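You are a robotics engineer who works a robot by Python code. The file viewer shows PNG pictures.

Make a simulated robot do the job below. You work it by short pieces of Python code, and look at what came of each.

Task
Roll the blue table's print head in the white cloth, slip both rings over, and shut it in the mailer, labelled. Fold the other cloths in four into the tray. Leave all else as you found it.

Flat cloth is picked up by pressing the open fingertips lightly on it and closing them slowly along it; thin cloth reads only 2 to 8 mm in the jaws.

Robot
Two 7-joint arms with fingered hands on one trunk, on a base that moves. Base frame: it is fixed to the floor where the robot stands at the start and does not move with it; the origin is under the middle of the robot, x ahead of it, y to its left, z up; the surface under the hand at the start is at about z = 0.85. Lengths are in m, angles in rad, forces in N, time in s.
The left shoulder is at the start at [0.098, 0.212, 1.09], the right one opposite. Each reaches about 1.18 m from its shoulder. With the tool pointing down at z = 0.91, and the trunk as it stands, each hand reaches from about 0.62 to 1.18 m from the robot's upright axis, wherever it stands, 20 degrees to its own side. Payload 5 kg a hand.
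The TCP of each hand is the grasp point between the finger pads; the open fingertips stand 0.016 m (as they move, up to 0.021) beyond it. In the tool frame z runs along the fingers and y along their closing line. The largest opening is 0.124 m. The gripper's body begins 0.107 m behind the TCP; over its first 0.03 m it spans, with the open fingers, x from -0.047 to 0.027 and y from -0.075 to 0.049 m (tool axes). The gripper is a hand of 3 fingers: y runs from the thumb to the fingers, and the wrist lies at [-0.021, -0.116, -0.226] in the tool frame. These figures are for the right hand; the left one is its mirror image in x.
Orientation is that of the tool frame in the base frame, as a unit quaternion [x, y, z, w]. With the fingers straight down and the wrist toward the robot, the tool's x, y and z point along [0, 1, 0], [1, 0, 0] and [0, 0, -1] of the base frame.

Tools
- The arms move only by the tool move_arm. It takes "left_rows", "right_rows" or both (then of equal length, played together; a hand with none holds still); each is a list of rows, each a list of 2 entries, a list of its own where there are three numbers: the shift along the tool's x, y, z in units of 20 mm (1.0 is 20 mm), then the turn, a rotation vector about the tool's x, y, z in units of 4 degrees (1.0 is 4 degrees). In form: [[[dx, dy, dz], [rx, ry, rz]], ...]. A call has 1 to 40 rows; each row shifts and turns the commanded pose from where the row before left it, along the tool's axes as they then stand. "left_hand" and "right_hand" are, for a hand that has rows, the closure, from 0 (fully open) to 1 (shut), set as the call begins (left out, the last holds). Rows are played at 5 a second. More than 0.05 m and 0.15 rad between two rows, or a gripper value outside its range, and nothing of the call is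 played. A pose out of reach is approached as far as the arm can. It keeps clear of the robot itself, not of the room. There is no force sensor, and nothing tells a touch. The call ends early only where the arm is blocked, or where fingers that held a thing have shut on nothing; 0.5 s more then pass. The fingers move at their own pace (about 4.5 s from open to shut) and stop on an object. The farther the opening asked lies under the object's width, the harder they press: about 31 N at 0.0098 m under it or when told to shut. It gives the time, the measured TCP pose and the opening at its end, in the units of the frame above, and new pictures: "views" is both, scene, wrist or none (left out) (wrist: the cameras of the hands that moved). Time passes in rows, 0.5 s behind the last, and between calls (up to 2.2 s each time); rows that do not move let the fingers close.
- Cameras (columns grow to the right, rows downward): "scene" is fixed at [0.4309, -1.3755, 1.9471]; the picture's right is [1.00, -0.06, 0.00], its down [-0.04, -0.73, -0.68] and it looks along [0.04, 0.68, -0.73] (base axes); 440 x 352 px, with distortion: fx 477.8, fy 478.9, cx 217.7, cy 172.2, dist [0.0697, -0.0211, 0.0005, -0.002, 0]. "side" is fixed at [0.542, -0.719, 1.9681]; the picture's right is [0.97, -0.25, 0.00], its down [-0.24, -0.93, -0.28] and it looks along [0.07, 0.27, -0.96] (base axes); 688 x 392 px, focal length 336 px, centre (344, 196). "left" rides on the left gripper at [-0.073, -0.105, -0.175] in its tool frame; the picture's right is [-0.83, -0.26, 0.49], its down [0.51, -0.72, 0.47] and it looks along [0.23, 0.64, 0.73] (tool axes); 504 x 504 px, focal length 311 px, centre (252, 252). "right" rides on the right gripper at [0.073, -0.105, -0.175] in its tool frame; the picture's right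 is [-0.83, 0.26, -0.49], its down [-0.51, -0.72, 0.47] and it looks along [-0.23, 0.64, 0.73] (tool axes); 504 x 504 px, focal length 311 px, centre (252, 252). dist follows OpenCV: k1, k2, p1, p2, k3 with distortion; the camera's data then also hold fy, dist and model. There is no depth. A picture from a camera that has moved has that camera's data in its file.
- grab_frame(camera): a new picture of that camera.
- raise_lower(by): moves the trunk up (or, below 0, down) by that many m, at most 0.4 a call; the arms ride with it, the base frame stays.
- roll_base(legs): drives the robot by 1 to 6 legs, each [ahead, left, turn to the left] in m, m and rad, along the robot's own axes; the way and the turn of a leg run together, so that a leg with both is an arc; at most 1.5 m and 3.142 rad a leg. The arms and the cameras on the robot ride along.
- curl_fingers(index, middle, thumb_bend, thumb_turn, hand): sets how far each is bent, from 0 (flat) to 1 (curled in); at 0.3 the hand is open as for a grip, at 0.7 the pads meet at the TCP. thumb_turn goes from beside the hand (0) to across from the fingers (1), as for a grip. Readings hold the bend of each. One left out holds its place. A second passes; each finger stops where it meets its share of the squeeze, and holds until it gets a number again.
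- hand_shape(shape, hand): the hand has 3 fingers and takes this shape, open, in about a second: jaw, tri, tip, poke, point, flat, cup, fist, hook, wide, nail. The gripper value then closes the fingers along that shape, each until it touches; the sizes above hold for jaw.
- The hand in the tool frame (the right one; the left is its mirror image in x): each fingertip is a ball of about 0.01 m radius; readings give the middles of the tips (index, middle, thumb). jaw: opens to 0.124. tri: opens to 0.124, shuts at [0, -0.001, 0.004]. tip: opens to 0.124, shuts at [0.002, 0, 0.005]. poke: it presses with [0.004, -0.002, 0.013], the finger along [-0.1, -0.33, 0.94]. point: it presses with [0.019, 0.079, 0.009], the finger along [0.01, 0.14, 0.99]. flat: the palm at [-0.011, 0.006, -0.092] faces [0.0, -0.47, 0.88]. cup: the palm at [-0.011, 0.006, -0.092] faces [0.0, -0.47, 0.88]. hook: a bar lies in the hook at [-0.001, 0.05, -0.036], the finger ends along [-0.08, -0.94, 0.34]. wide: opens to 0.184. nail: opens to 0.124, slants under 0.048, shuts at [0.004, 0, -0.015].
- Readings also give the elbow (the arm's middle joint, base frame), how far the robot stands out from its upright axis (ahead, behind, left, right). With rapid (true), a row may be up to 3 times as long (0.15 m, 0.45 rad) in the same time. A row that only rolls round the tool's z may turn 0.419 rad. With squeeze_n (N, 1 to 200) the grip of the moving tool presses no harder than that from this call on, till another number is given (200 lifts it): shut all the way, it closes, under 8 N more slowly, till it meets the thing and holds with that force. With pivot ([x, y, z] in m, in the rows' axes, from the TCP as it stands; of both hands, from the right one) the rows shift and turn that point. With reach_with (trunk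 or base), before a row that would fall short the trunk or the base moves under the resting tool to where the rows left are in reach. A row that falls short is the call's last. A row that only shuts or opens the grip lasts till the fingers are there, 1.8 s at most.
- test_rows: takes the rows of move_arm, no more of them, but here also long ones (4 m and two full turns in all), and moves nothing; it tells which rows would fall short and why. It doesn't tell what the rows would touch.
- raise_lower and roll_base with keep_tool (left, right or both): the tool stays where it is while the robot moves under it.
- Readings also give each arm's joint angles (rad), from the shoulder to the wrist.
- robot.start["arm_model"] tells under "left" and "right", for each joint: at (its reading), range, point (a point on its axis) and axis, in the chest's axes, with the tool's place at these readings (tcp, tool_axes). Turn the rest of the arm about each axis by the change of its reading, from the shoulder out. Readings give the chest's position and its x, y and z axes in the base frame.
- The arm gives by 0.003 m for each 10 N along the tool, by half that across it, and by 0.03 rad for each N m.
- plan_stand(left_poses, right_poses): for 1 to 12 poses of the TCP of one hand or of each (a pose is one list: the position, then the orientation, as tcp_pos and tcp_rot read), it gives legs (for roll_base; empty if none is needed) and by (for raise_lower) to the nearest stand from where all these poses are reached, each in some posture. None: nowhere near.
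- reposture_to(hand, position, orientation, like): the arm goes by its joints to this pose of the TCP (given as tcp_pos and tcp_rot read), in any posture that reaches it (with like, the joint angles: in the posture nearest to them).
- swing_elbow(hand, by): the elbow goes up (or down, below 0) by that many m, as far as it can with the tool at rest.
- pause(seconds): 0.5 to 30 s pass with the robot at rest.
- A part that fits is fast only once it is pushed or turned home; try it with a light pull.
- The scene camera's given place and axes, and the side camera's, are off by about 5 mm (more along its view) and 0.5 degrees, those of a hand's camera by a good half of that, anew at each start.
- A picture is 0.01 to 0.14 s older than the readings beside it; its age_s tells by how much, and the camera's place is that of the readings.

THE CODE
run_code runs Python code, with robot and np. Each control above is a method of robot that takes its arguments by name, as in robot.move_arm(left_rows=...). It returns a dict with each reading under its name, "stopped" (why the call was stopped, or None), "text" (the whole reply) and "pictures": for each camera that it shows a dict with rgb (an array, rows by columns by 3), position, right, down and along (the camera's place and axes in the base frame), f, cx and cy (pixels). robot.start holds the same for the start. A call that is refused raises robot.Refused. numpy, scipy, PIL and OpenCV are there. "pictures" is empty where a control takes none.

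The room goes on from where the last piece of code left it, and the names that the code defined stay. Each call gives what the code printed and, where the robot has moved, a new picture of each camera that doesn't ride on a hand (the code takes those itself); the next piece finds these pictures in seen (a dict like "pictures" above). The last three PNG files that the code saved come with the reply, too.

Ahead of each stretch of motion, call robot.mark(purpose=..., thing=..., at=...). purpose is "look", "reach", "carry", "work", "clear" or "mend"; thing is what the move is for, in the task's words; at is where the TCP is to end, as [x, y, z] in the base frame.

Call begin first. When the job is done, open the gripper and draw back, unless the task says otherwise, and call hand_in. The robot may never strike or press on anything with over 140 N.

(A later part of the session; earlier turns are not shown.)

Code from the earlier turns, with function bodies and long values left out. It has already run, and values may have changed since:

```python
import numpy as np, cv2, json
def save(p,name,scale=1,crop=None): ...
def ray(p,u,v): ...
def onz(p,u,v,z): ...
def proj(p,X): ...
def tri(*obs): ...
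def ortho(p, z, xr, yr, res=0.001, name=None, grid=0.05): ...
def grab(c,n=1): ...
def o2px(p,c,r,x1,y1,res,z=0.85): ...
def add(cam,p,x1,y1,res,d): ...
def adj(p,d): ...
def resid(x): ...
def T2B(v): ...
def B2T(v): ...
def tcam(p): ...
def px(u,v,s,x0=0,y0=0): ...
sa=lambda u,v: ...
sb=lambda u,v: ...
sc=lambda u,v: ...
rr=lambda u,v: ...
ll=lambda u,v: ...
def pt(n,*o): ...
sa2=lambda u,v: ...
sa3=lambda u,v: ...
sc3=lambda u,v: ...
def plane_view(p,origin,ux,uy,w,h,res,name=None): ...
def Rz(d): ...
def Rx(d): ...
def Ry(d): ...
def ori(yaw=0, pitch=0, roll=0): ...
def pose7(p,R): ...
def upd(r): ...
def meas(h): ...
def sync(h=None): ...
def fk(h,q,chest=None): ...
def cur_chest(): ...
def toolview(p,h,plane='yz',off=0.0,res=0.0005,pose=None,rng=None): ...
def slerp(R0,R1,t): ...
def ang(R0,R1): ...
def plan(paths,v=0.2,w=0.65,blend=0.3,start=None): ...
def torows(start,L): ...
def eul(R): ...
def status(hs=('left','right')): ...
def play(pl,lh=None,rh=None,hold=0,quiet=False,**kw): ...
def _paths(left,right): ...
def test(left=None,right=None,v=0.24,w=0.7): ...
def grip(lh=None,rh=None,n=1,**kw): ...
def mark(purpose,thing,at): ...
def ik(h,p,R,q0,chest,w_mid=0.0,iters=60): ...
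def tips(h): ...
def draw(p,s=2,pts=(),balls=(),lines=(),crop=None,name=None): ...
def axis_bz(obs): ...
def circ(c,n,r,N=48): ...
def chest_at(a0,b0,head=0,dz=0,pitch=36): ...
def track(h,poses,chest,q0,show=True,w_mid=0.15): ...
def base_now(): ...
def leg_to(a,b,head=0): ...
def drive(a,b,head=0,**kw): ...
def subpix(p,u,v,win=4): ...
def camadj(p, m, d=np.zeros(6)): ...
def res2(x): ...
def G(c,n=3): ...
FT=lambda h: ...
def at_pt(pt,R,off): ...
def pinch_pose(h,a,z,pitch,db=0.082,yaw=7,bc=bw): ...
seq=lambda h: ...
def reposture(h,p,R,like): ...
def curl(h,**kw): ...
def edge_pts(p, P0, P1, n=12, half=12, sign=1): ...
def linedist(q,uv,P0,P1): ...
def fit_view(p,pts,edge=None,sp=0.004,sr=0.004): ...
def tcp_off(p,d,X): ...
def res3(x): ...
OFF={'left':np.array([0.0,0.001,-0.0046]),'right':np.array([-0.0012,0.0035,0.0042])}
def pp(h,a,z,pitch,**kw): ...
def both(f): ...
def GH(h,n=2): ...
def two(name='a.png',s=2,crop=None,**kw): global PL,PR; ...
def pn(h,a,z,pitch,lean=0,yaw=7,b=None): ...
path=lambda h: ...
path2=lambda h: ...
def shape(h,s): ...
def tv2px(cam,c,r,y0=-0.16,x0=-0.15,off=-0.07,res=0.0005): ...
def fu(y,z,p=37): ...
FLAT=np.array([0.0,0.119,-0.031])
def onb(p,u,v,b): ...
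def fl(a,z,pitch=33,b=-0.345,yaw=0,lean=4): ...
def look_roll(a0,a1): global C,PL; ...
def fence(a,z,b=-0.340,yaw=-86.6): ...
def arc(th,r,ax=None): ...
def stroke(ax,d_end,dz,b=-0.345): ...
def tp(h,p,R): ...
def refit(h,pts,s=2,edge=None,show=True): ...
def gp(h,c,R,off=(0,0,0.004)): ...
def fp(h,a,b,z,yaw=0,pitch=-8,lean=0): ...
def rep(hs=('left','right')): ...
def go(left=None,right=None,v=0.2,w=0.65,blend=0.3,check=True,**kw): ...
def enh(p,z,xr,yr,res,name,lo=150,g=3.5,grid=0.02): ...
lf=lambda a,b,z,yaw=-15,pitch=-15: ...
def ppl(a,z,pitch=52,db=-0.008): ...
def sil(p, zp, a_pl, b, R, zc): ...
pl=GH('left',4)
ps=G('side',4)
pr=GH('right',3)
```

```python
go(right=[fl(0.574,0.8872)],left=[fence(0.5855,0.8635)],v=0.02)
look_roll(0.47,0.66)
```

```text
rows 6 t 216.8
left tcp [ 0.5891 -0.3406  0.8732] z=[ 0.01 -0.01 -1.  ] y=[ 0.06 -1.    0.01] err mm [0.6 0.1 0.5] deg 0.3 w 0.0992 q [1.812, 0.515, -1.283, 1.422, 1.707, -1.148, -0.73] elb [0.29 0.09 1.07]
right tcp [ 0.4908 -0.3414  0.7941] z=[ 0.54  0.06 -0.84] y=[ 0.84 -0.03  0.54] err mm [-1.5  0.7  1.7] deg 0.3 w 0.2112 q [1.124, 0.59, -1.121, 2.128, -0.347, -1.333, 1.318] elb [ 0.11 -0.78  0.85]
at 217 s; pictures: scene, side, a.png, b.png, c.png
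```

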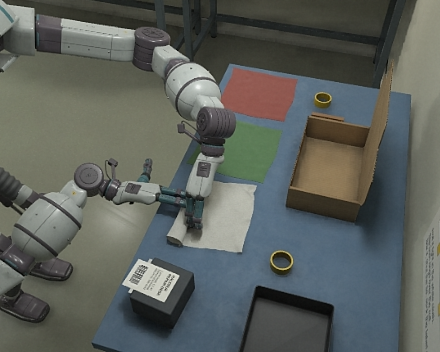

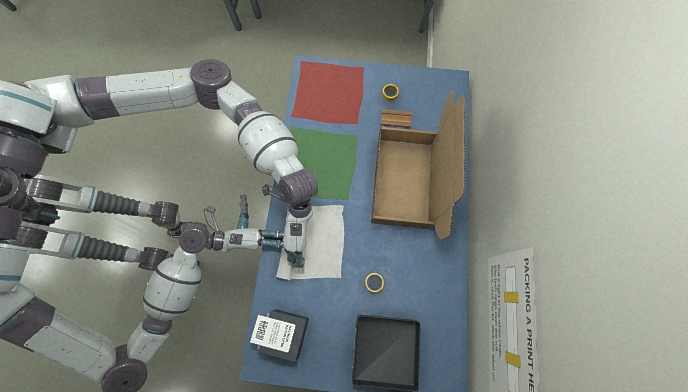

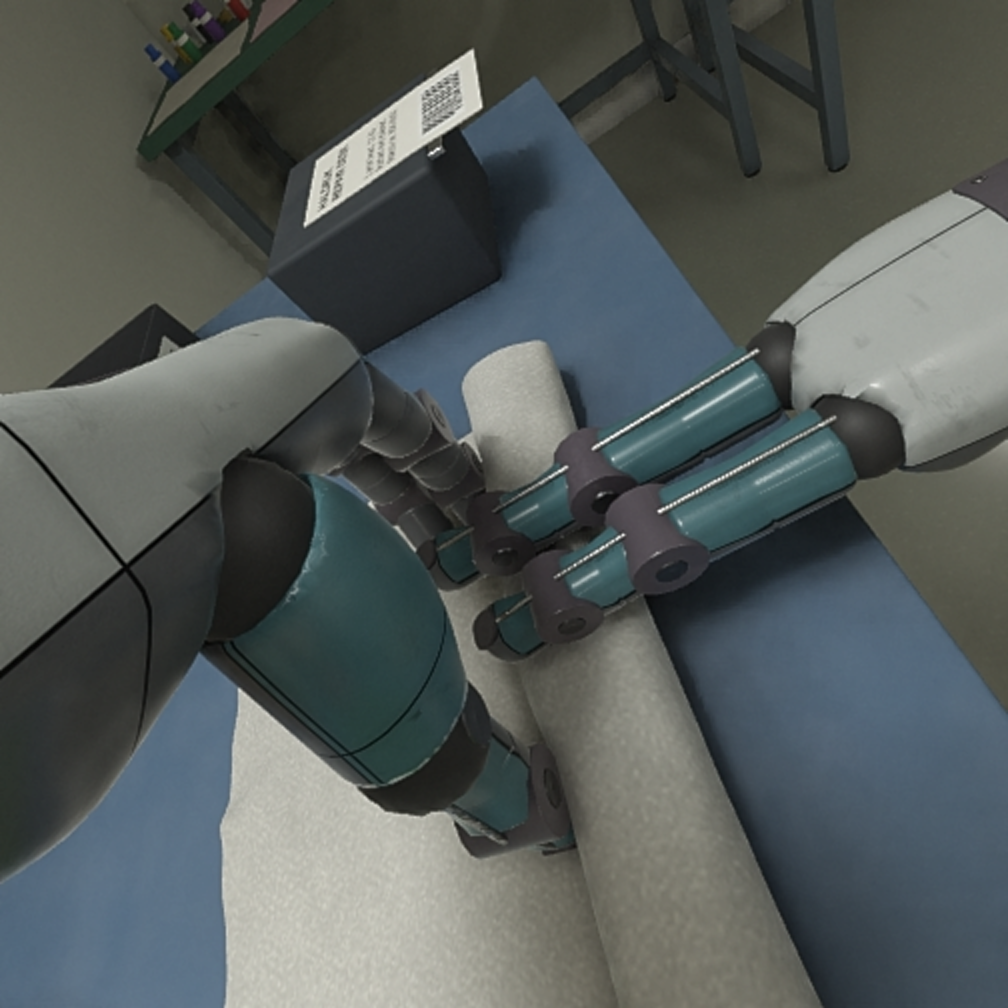

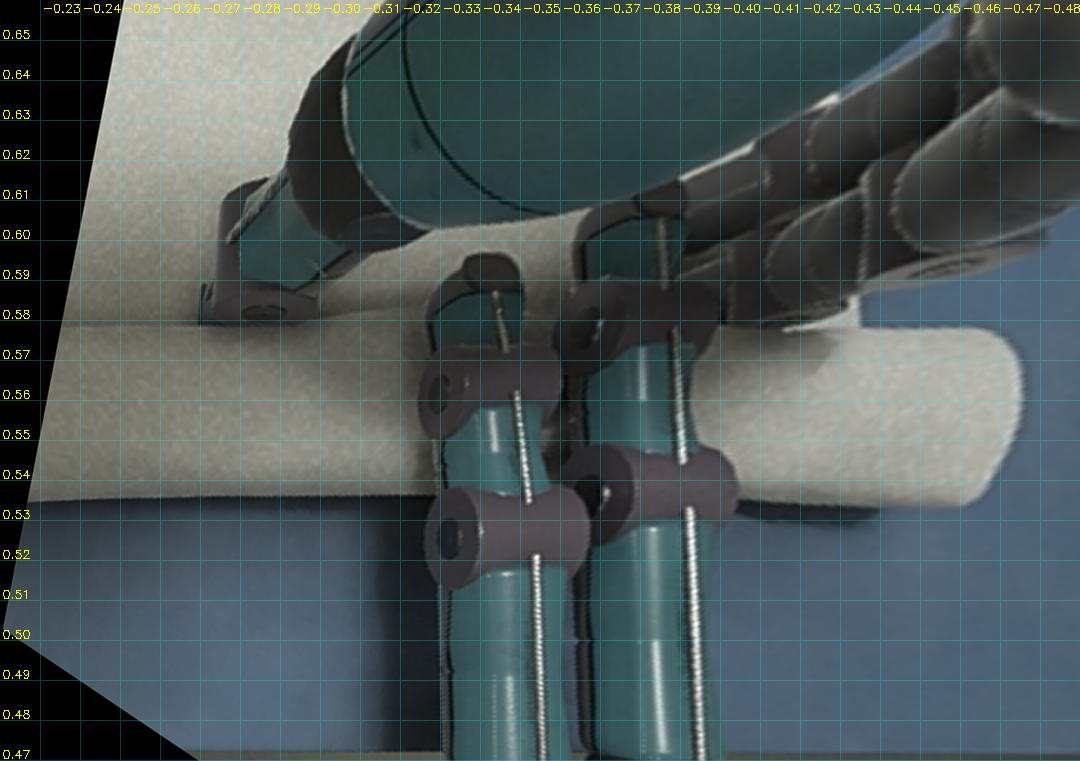

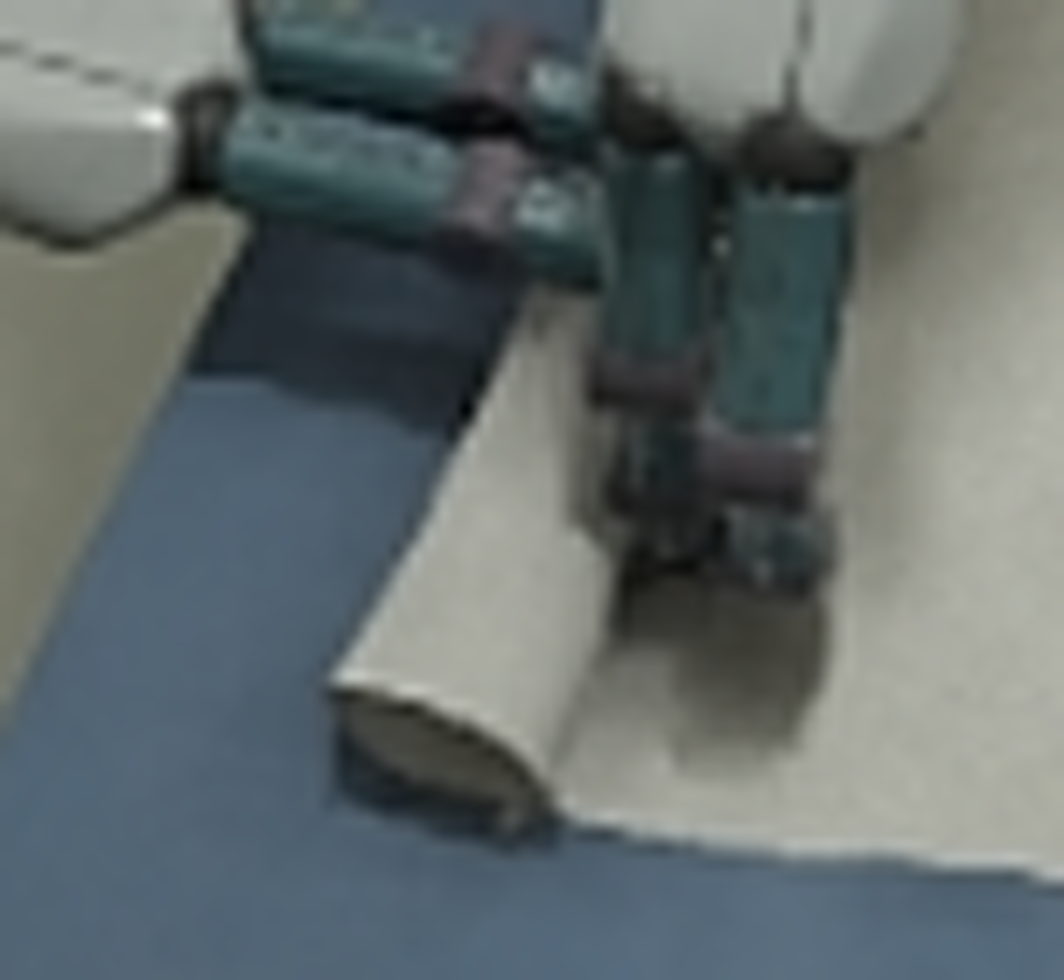

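```python
go(left=[fence(0.5865,0.860),fence(0.5805,0.8595)],v=0.012)
print(tips('left')+OFF['left'])
look_roll(0.47,0.66)
```

```text
rows 6 t 218.5
left tcp [ 0.5846 -0.3412  0.8696] z=[ 0.01 -0.01 -1.  ] y=[ 0.06 -1.    0.01] err mm [ 1.1 -0.5  0.9] deg 0.3 w 0.092 q [1.805, 0.522, -1.285, 1.436, 1.7, -1.143, -0.721] elb [0.28 0.09 1.07]
[[ 0.57960051 -0.3956765   0.86036644]
 [ 0.6024278  -0.39378318  0.86038608]
 [ 0.58133103 -0.28134221  0.86165284]]
at 219 s; pictures: scene, side, a.png, b.png, c.png
```

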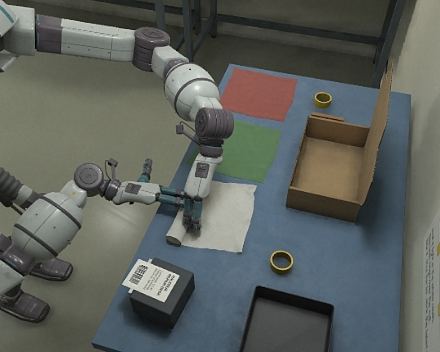

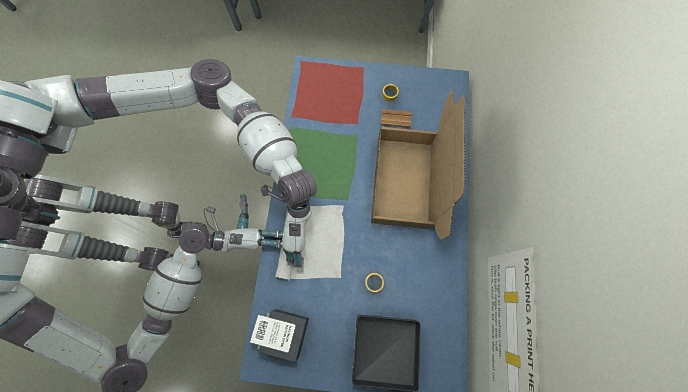

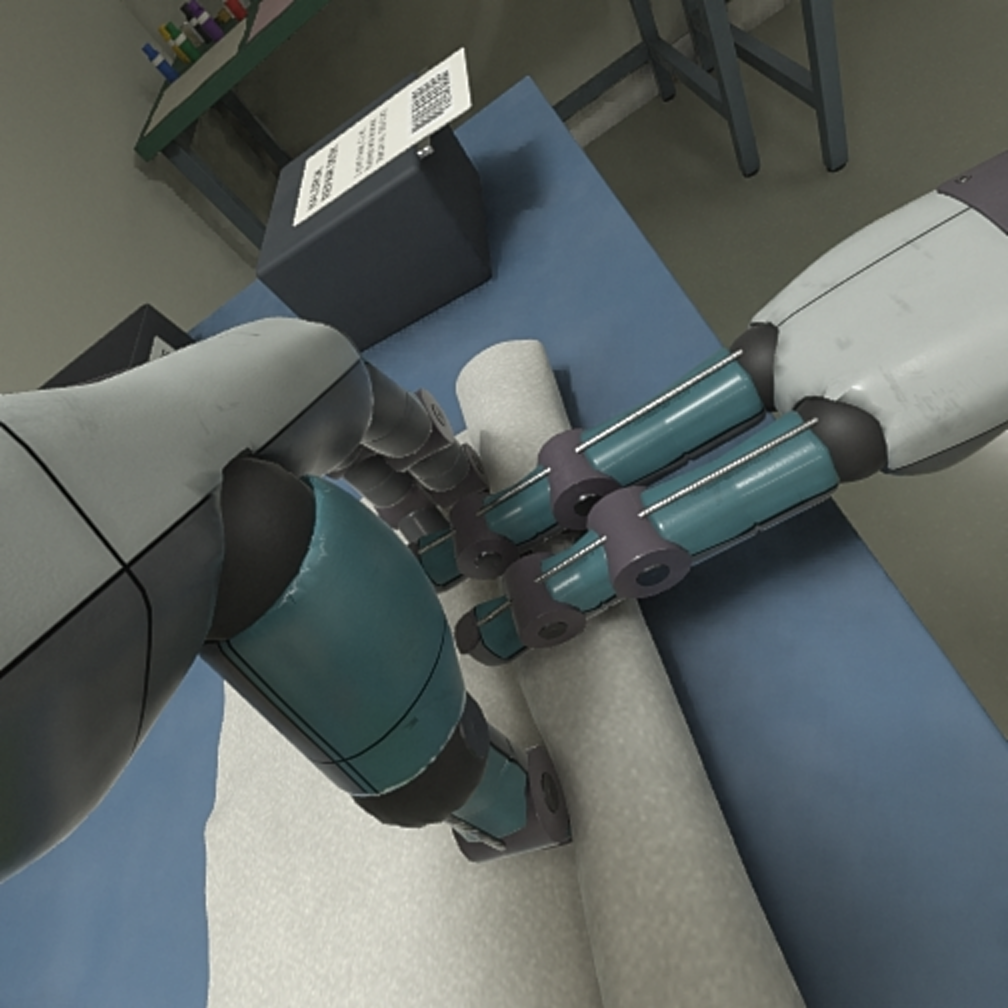

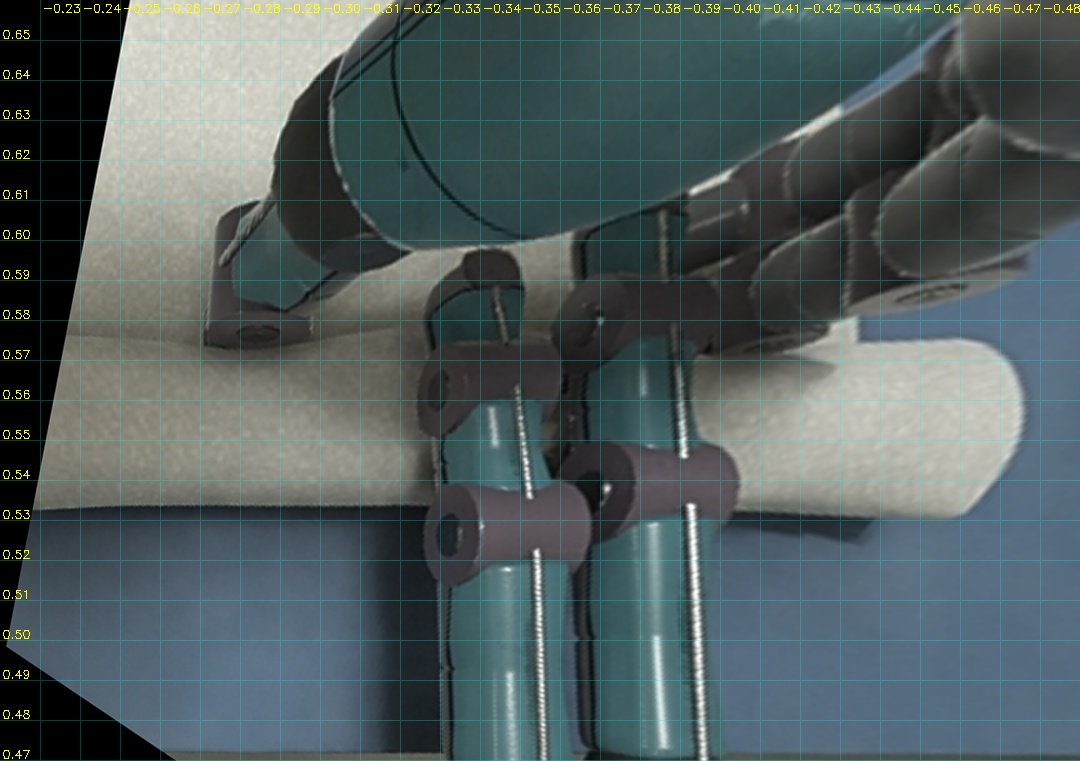

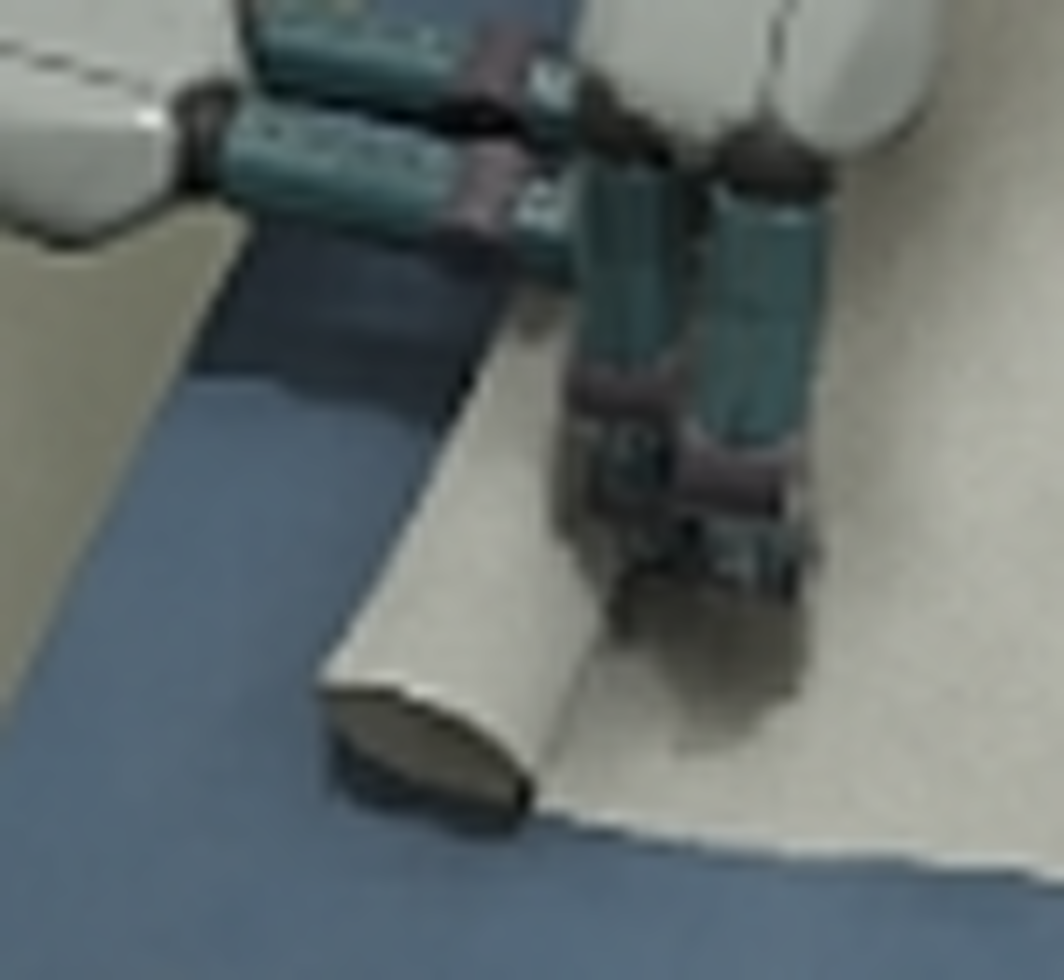

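```python
go(right=[fl(0.577,0.8868),fl(0.594,0.8850)],left=[fence(0.585,0.862),fence(0.5935,0.8635)],v=0.02,lh=0.12,quiet=True)
go(right=[fl(0.624,0.8836)],left=[fence(0.625,0.872)],v=0.03,quiet=True)
go(left=[fence(0.68,0.93,b=-0.31),fence(0.72,0.97,b=-0.27)],v=0.12)
look_roll(0.50,0.69)
ps=G('side'); enh(ps,0.868,(0.50,0.76),(-0.50,-0.18),0.0003,'c.png',lo=110,g=2.2,grid=0.01)
```

```text
rows 8 t 225.2
left tcp [ 0.7227 -0.271   0.9811] z=[ 0.01 -0.01 -1.  ] y=[ 0.06 -1.    0.01] err mm [-0.3 -0.2  1.9] deg 0.3 w 0.109 q [1.988, 0.346, -1.199, 0.857, 1.827, -1.4, -1.051] elb [0.33 0.01 1.14]
at 225 s; pictures: scene, side, a.png, b.png, c.png
```

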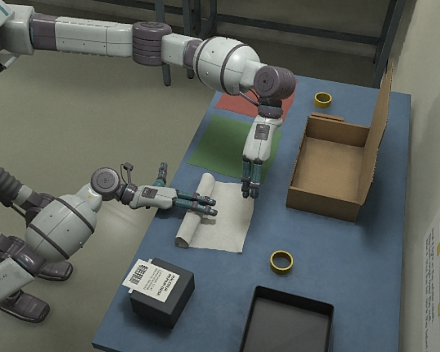

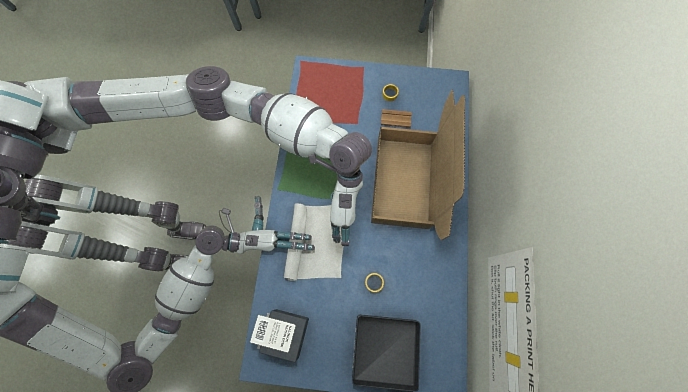

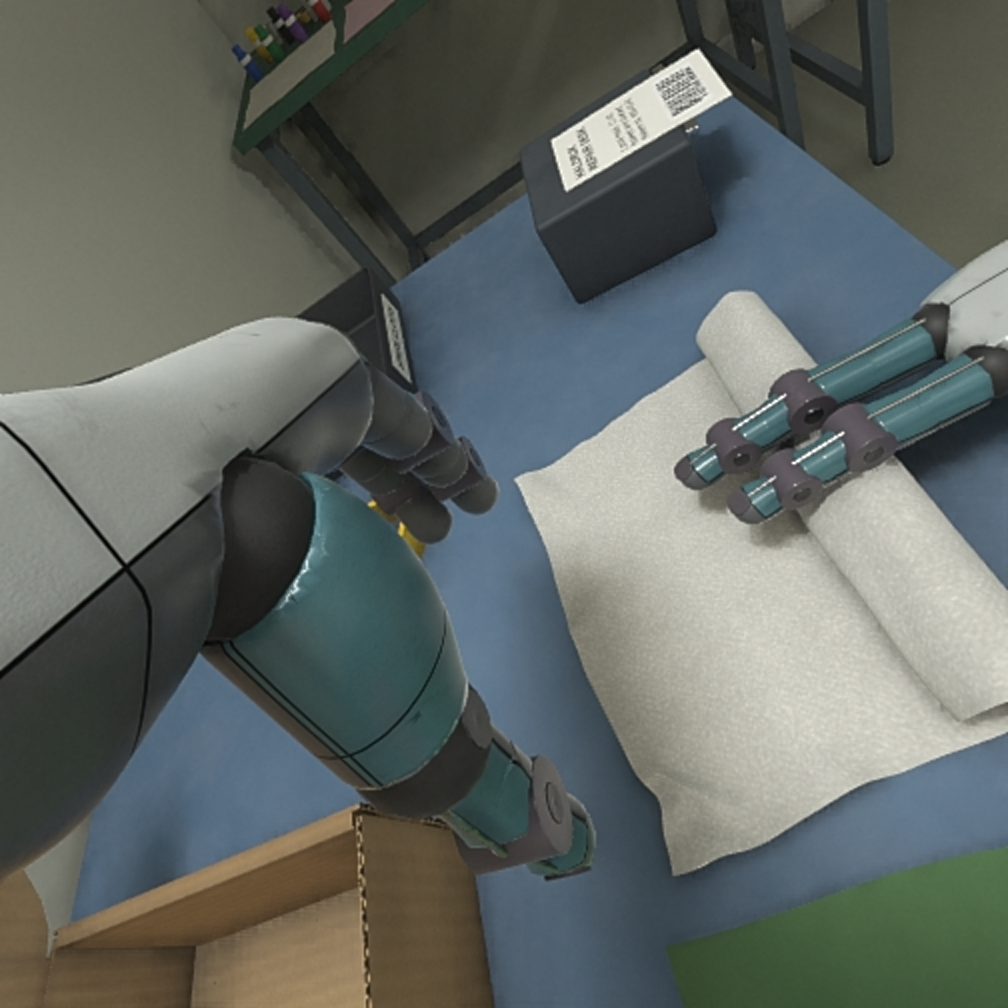

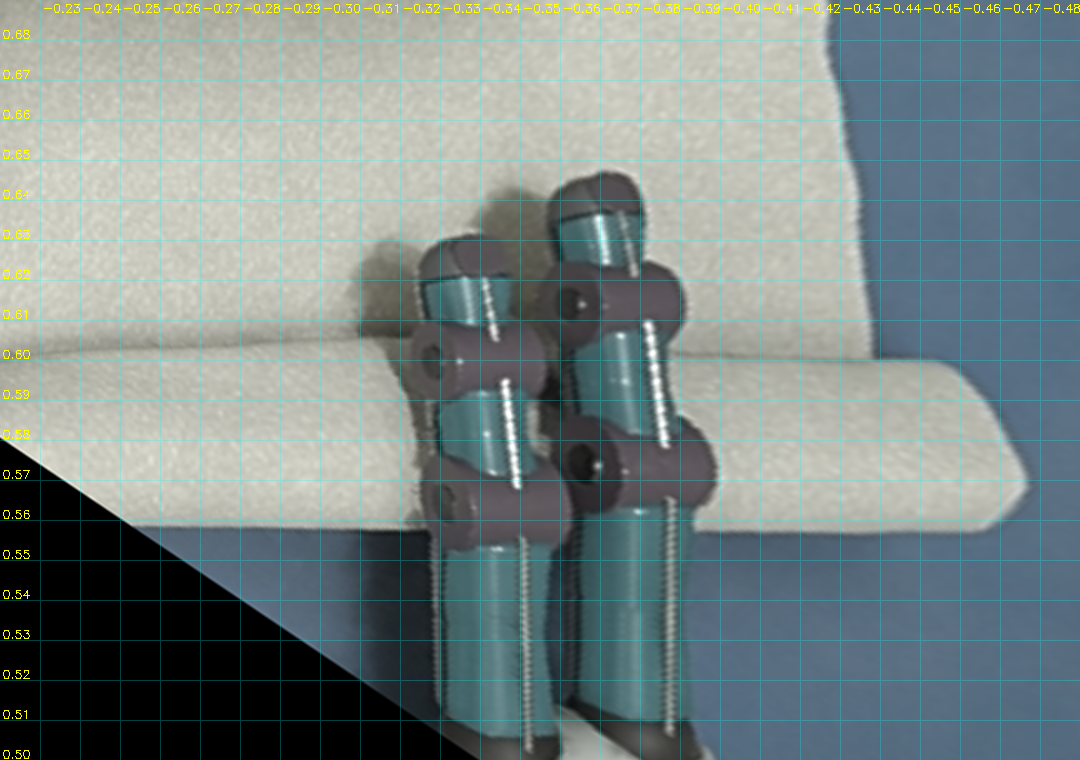

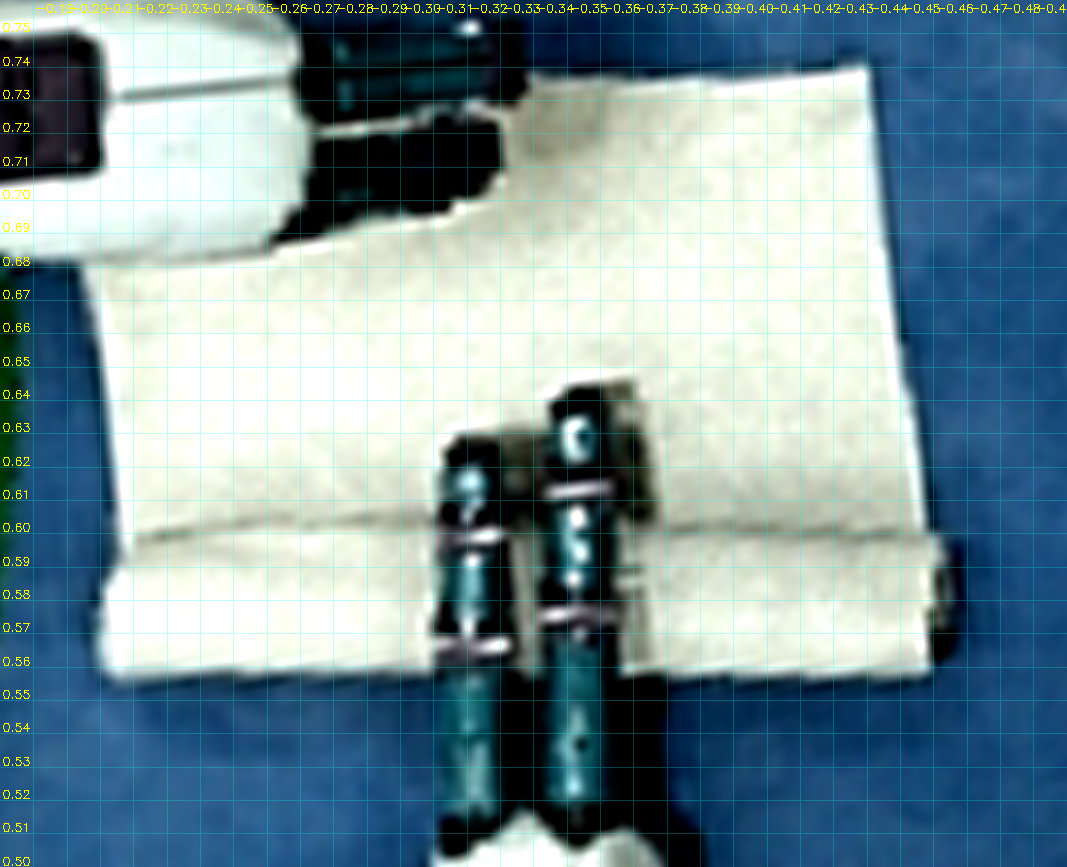

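```python
mark('work','white cloth, roll the print head in it',fl(0.70,0.8838)[0])
go(right=[fl(0.65,0.8838),fl(0.70,0.8836)],v=0.04)
look_roll(0.54,0.73)
ps=G('side'); enh(ps,0.868,(0.52,0.78),(-0.50,-0.18),0.0003,'c.png',lo=110,g=2.2,grid=0.01)
```

```text
rows 12 t 227.9
right tcp [ 0.6164 -0.3409  0.7905] z=[ 0.54  0.07 -0.84] y=[ 0.84 -0.04  0.54] err mm [-1.9  1.2  1.7] deg 0.6 w 0.2108 q [1.248, 0.51, -1.073, 1.84, -0.237, -1.15, 1.292] elb [ 0.17 -0.75  0.87]
at 228 s; pictures: scene, side, a.png, b.png, c.png
```

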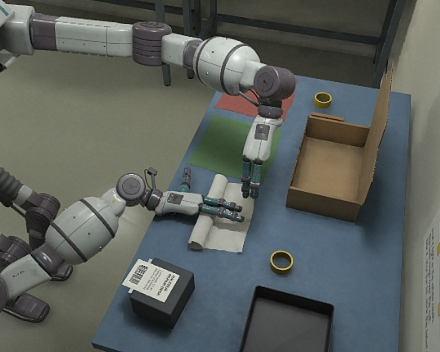

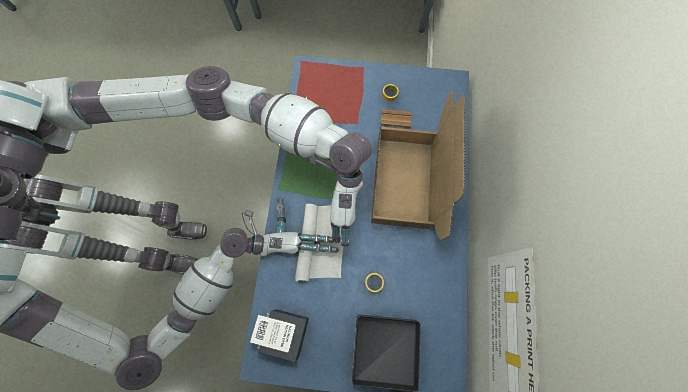

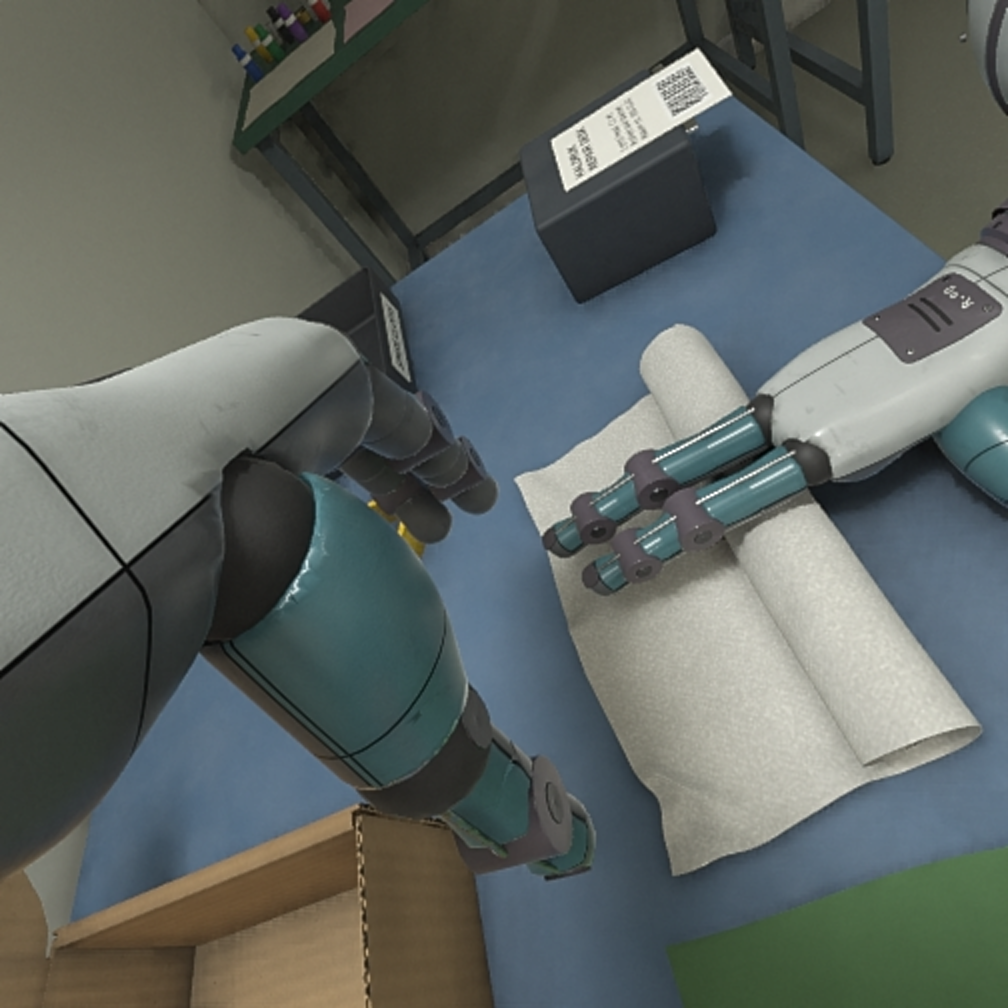

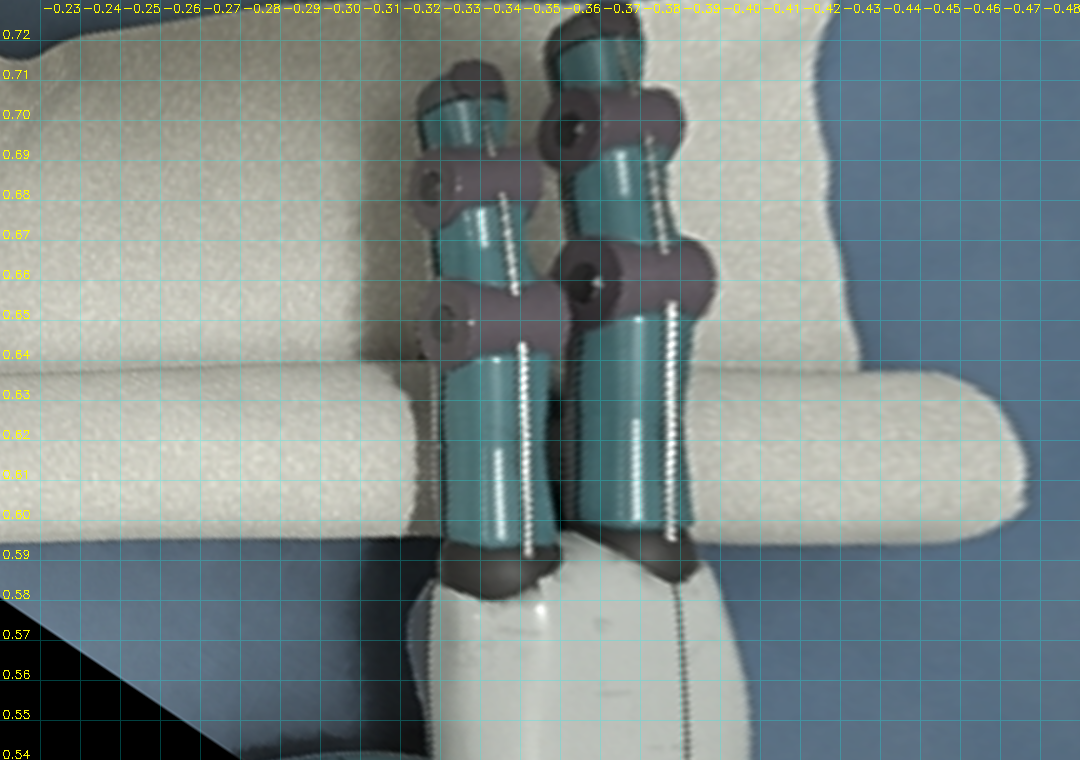

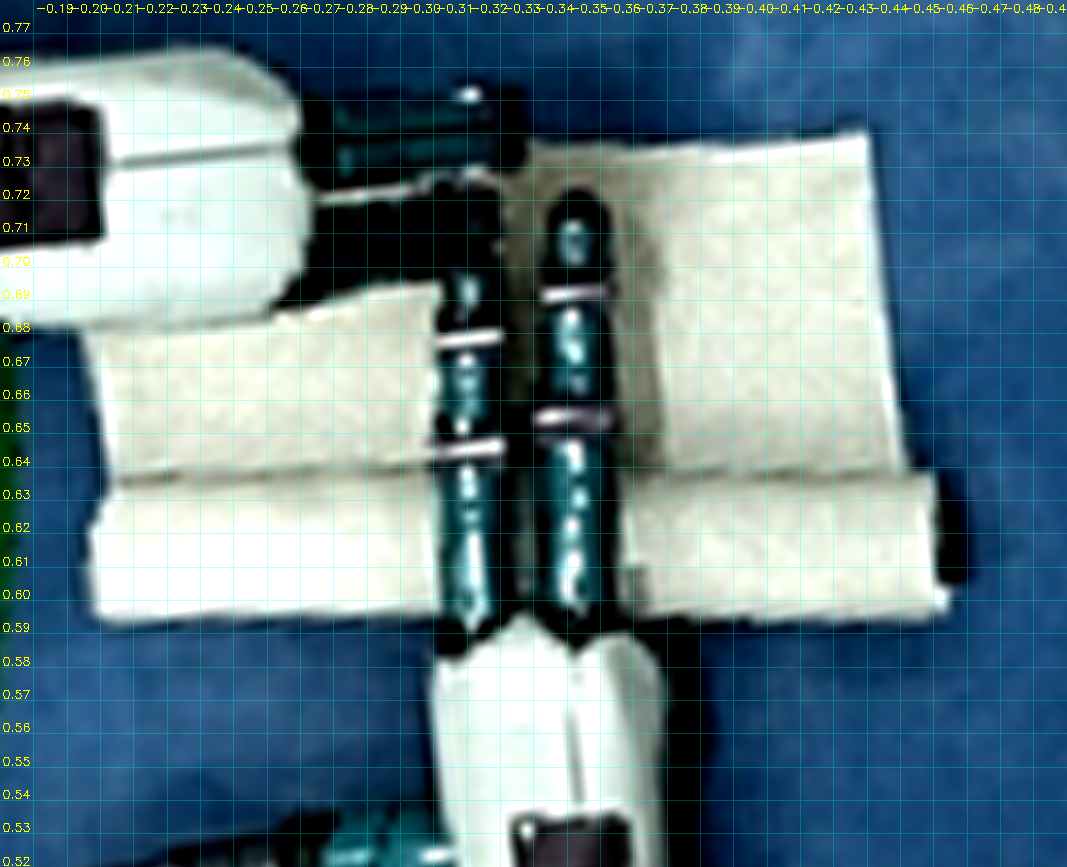

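```python
r=robot.swing_elbow(hand='right',by=0.09); upd(r); print(r['text'][:200]); 
S=stroke(0.616,77,0.0012); print([np.round((p+R@FLAT+OFF['right'])[[0,2]],4) for p,R in S])
status(('right',))
```

```text
clock: 229.4
left_tcp_pos: [0.5825, -0.5057, 0.9809]
left_tcp_rot: [0.989, -0.148, 0.002, 0.005]
left_width: 0.109
left_shape: jaw
left_bend: [0.35, 0.35, 0.35, 0.98]
left_fingertips: [[-0.0083, 0.064
[array([0.618 , 0.8902]), array([0.6425, 0.8892]), array([0.669 , 0.8867]), array([0.7016, 0.8847]), array([0.7404, 0.8844]), array([0.7751, 0.8841])]
right tcp [ 0.6159 -0.3405  0.7913] z=[ 0.54  0.07 -0.84] y=[ 0.84 -0.04  0.54] err mm [-2.4  1.7  2.5] deg 0.4 w 0.2108 q [1.522, 0.586, -1.428, 1.84, -0.168, -1.206, 1.576] elb [ 0.22 -0.78  0.96]
at 229 s; pictures: scene, side
```

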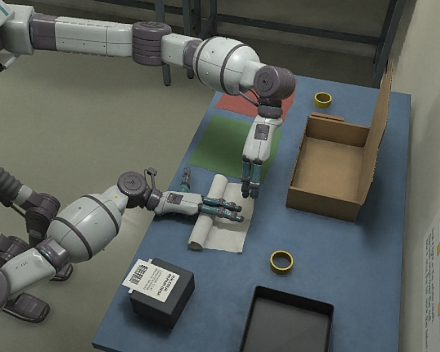

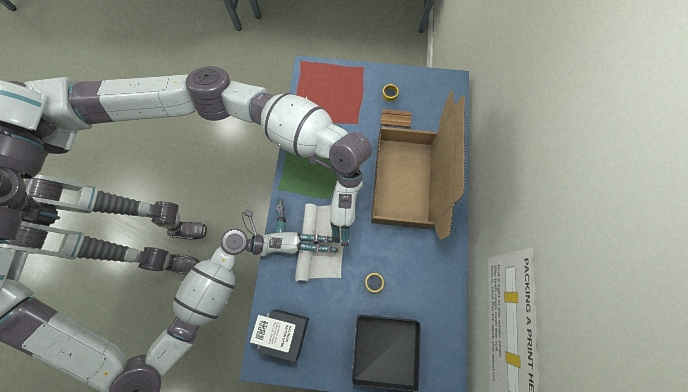

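```python
mark('work','white cloth, roll the print head in it',S[-1][0])
go(right=[fl(0.697,0.906),fl(0.622,0.907),fl(0.618,0.897)],left=[tp('left',(0.74,-0.26,0.99),ori(-45,0)),tp('left',(0.757,-0.26,1.0),ori(0,0))],v=0.14,w=1.0,lh=0.35,quiet=True)
look_roll(0.54,0.73)
pl=GH('left'); enh(pl,0.8685,(0.56,0.76),(-0.50,-0.18),0.0003,'c.png',lo=80,g=1.8,grid=0.01)
```

```text
Traceback (most recent call last):
  File "code98", line 3, in <module>
    go(right=[fl(0.697,0.906),fl(0.622,0.907),fl(0.618,0.897)],left=[tp('left',(0.74,-0.26,0.99),ori(-45,0)),tp('left',(0.757,-0.26,1.0),ori(0,0))],v=0.14,w=1.0,lh=0.35,quiet=True)
    ~~^^^^^^^^^^^^^^^^^^^^^^^^^^^^^^^^^^^^^^^^^^^^^^^^^^^^^^^^^^^^^^^^^^^^^^^^^^^^^^^^^^^^^^^^^^^^^^^^^^^^^^^^^^^^^^^^^^^^^^^^^^^^^^^^^^^^^^^^^^^^^^^^^^^^^^^^^^^^^^^^^^^^^^^^^^^^^^
  File "code64", line 9, in go
    r=play(pl,**kw)
  File "code12", line 43, in play
    r=robot.move_arm(**a); upd(r)
Refused: row 2 steps farther than a row can; nothing moved
at 229 s; pictures: scene, side
```

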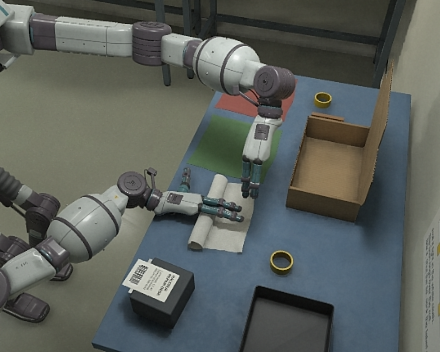

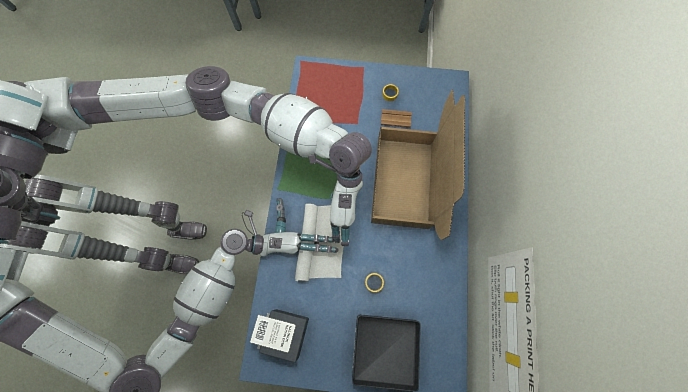

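```python
status()
go(right=[fl(0.697,0.906),fl(0.622,0.907),fl(0.618,0.897)],left=[tp('left',(0.74,-0.26,0.99),ori(-45,0)),tp('left',(0.757,-0.26,1.0),ori(0,0))],v=0.14,w=0.68,lh=0.35)
pl=GH('left'); save(pl,'a.png',2); enh(pl,0.8685,(0.56,0.76),(-0.50,-0.18),0.0003,'c.png',lo=80,g=1.8,grid=0.01)
ps=G('side'); enh(ps,0.868,(0.52,0.78),(-0.50,-0.18),0.0003,'b.png',lo=110,g=2.2,grid=0.01)
```

```text
left tcp [ 0.7222 -0.2709  0.9809] z=[ 0.01 -0.01 -1.  ] y=[ 0.06 -1.    0.01] err mm [-0.8 -0.2  1.7] deg 0.3 w 0.109 q [1.986, 0.346, -1.199, 0.857, 1.826, -1.4, -1.051] elb [0.33 0.01 1.14]
right tcp [ 0.6159 -0.3405  0.7913] z=[ 0.54  0.07 -0.84] y=[ 0.84 -0.04  0.54] err mm [-2.4  1.7  2.5] deg 0.4 w 0.2108 q [1.522, 0.586, -1.428, 1.84, -0.168, -1.206, 1.576] elb [ 0.22 -0.78  0.96]
rows 13 t 232.5
left tcp [ 0.7571 -0.2609  1.006 ] z=[ 0. -0. -1.] y=[1. 0. 0.] err mm [0.1 0.1 1.4] deg 0.3 w 0.0806 q [2.126, 0.454, -1.494, 1.279, 1.068, -1.222, 0.897] elb [0.31 0.06 1.19]
right tcp [ 0.5348 -0.3412  0.8036] z=[ 0.54  0.06 -0.84] y=[ 0.84 -0.03  0.54] err mm [-1.5  1.   1.4] deg 0.4 w 0.2108 q [1.484, 0.642, -1.454, 2.047, -0.209, -1.358, 1.581] elb [ 0.2  -0.8   0.95]
at 233 s; pictures: scene, side, a.png, c.png, b.png
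```

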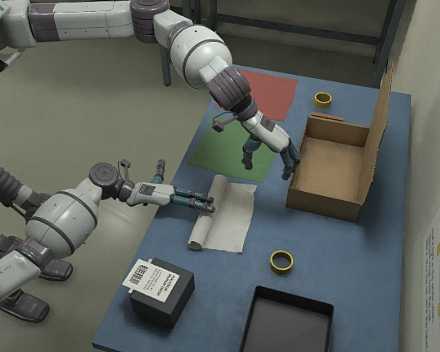

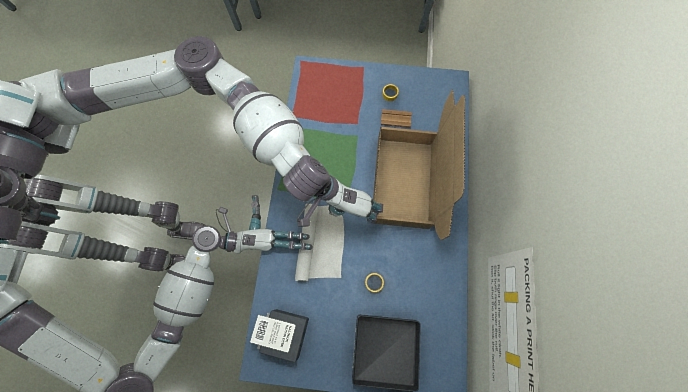

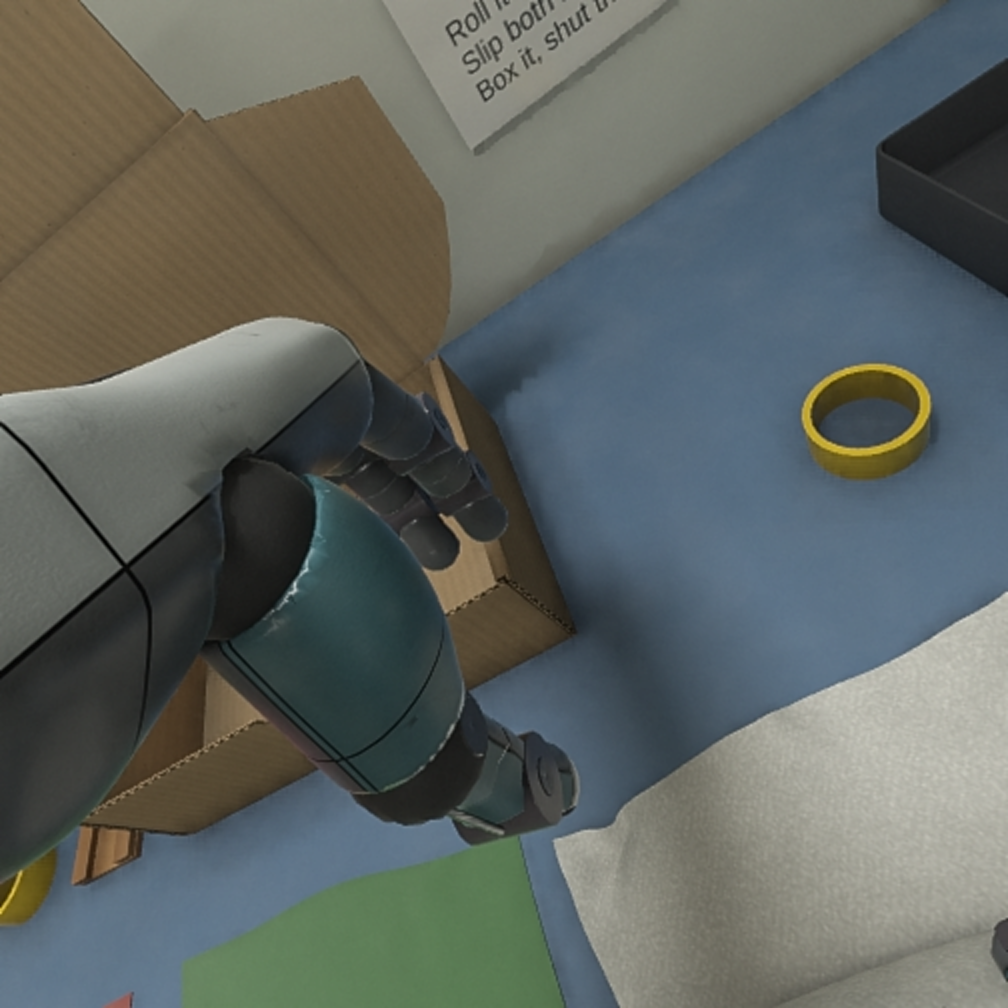

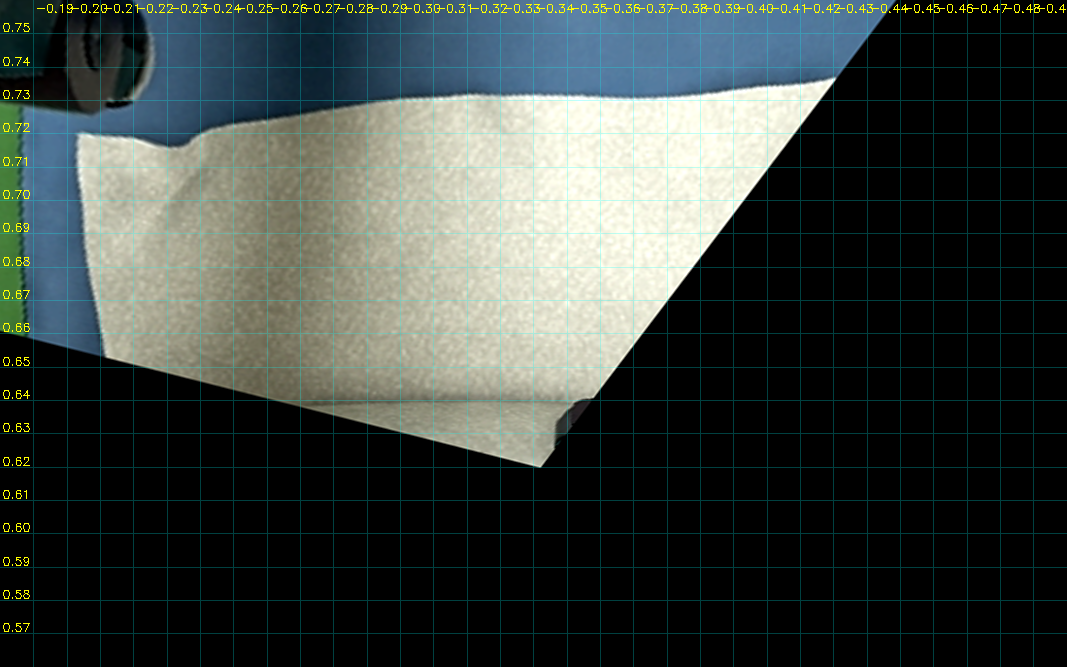

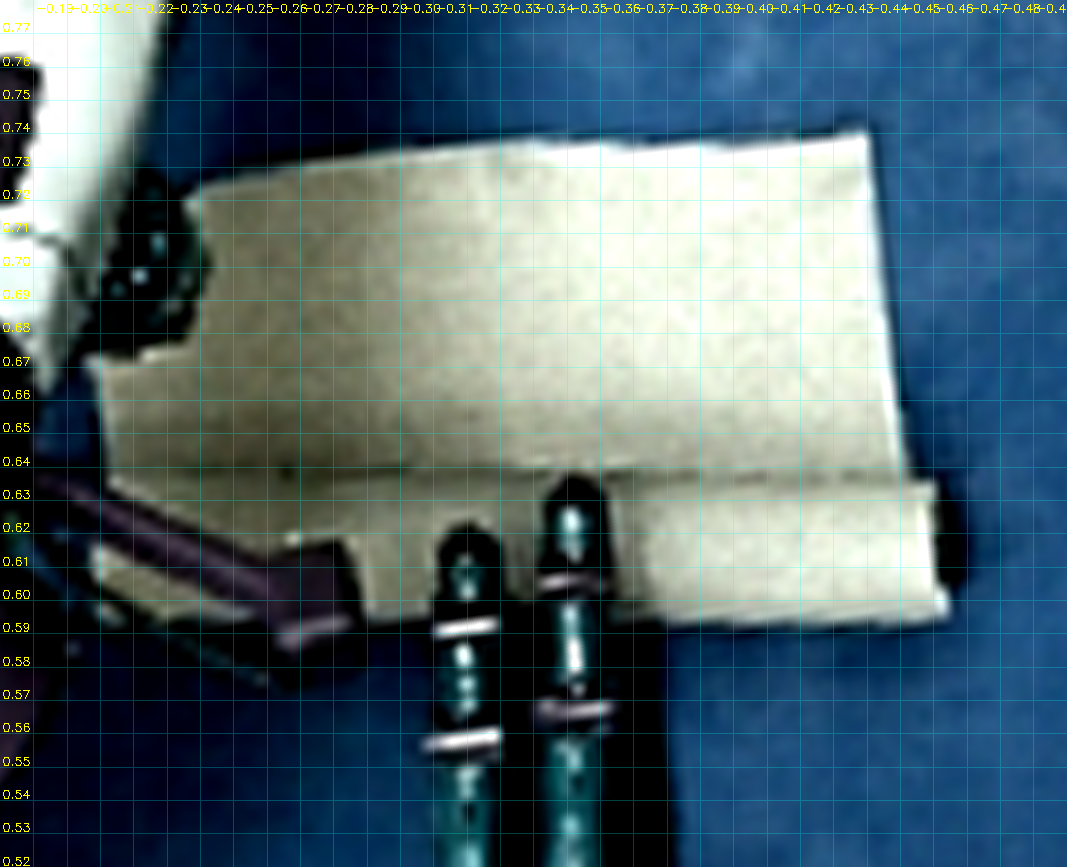

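```python
go(right=S,v=0.06,blend=0.2)
ps=G('side'); enh(ps,0.868,(0.58,0.80),(-0.50,-0.18),0.0003,'b.png',lo=110,g=2.2,grid=0.01)
pl=GH('left'); save(pl,'a.png',2); enh(pl,0.8685,(0.62,0.78),(-0.50,-0.18),0.0003,'c.png',lo=80,g=1.8,grid=0.01)
```

```text
rows 15 t 235.9
right tcp [ 0.6914 -0.3406  0.7919] z=[ 0.54  0.07 -0.84] y=[ 0.84 -0.04  0.54] err mm [-2.   1.6  2.6] deg 0.4 w 0.2108 q [1.58, 0.522, -1.417, 1.641, -0.117, -1.075, 1.56] elb [ 0.25 -0.75  0.97]
at 236 s; pictures: scene, side, b.png, a.png, c.png
```

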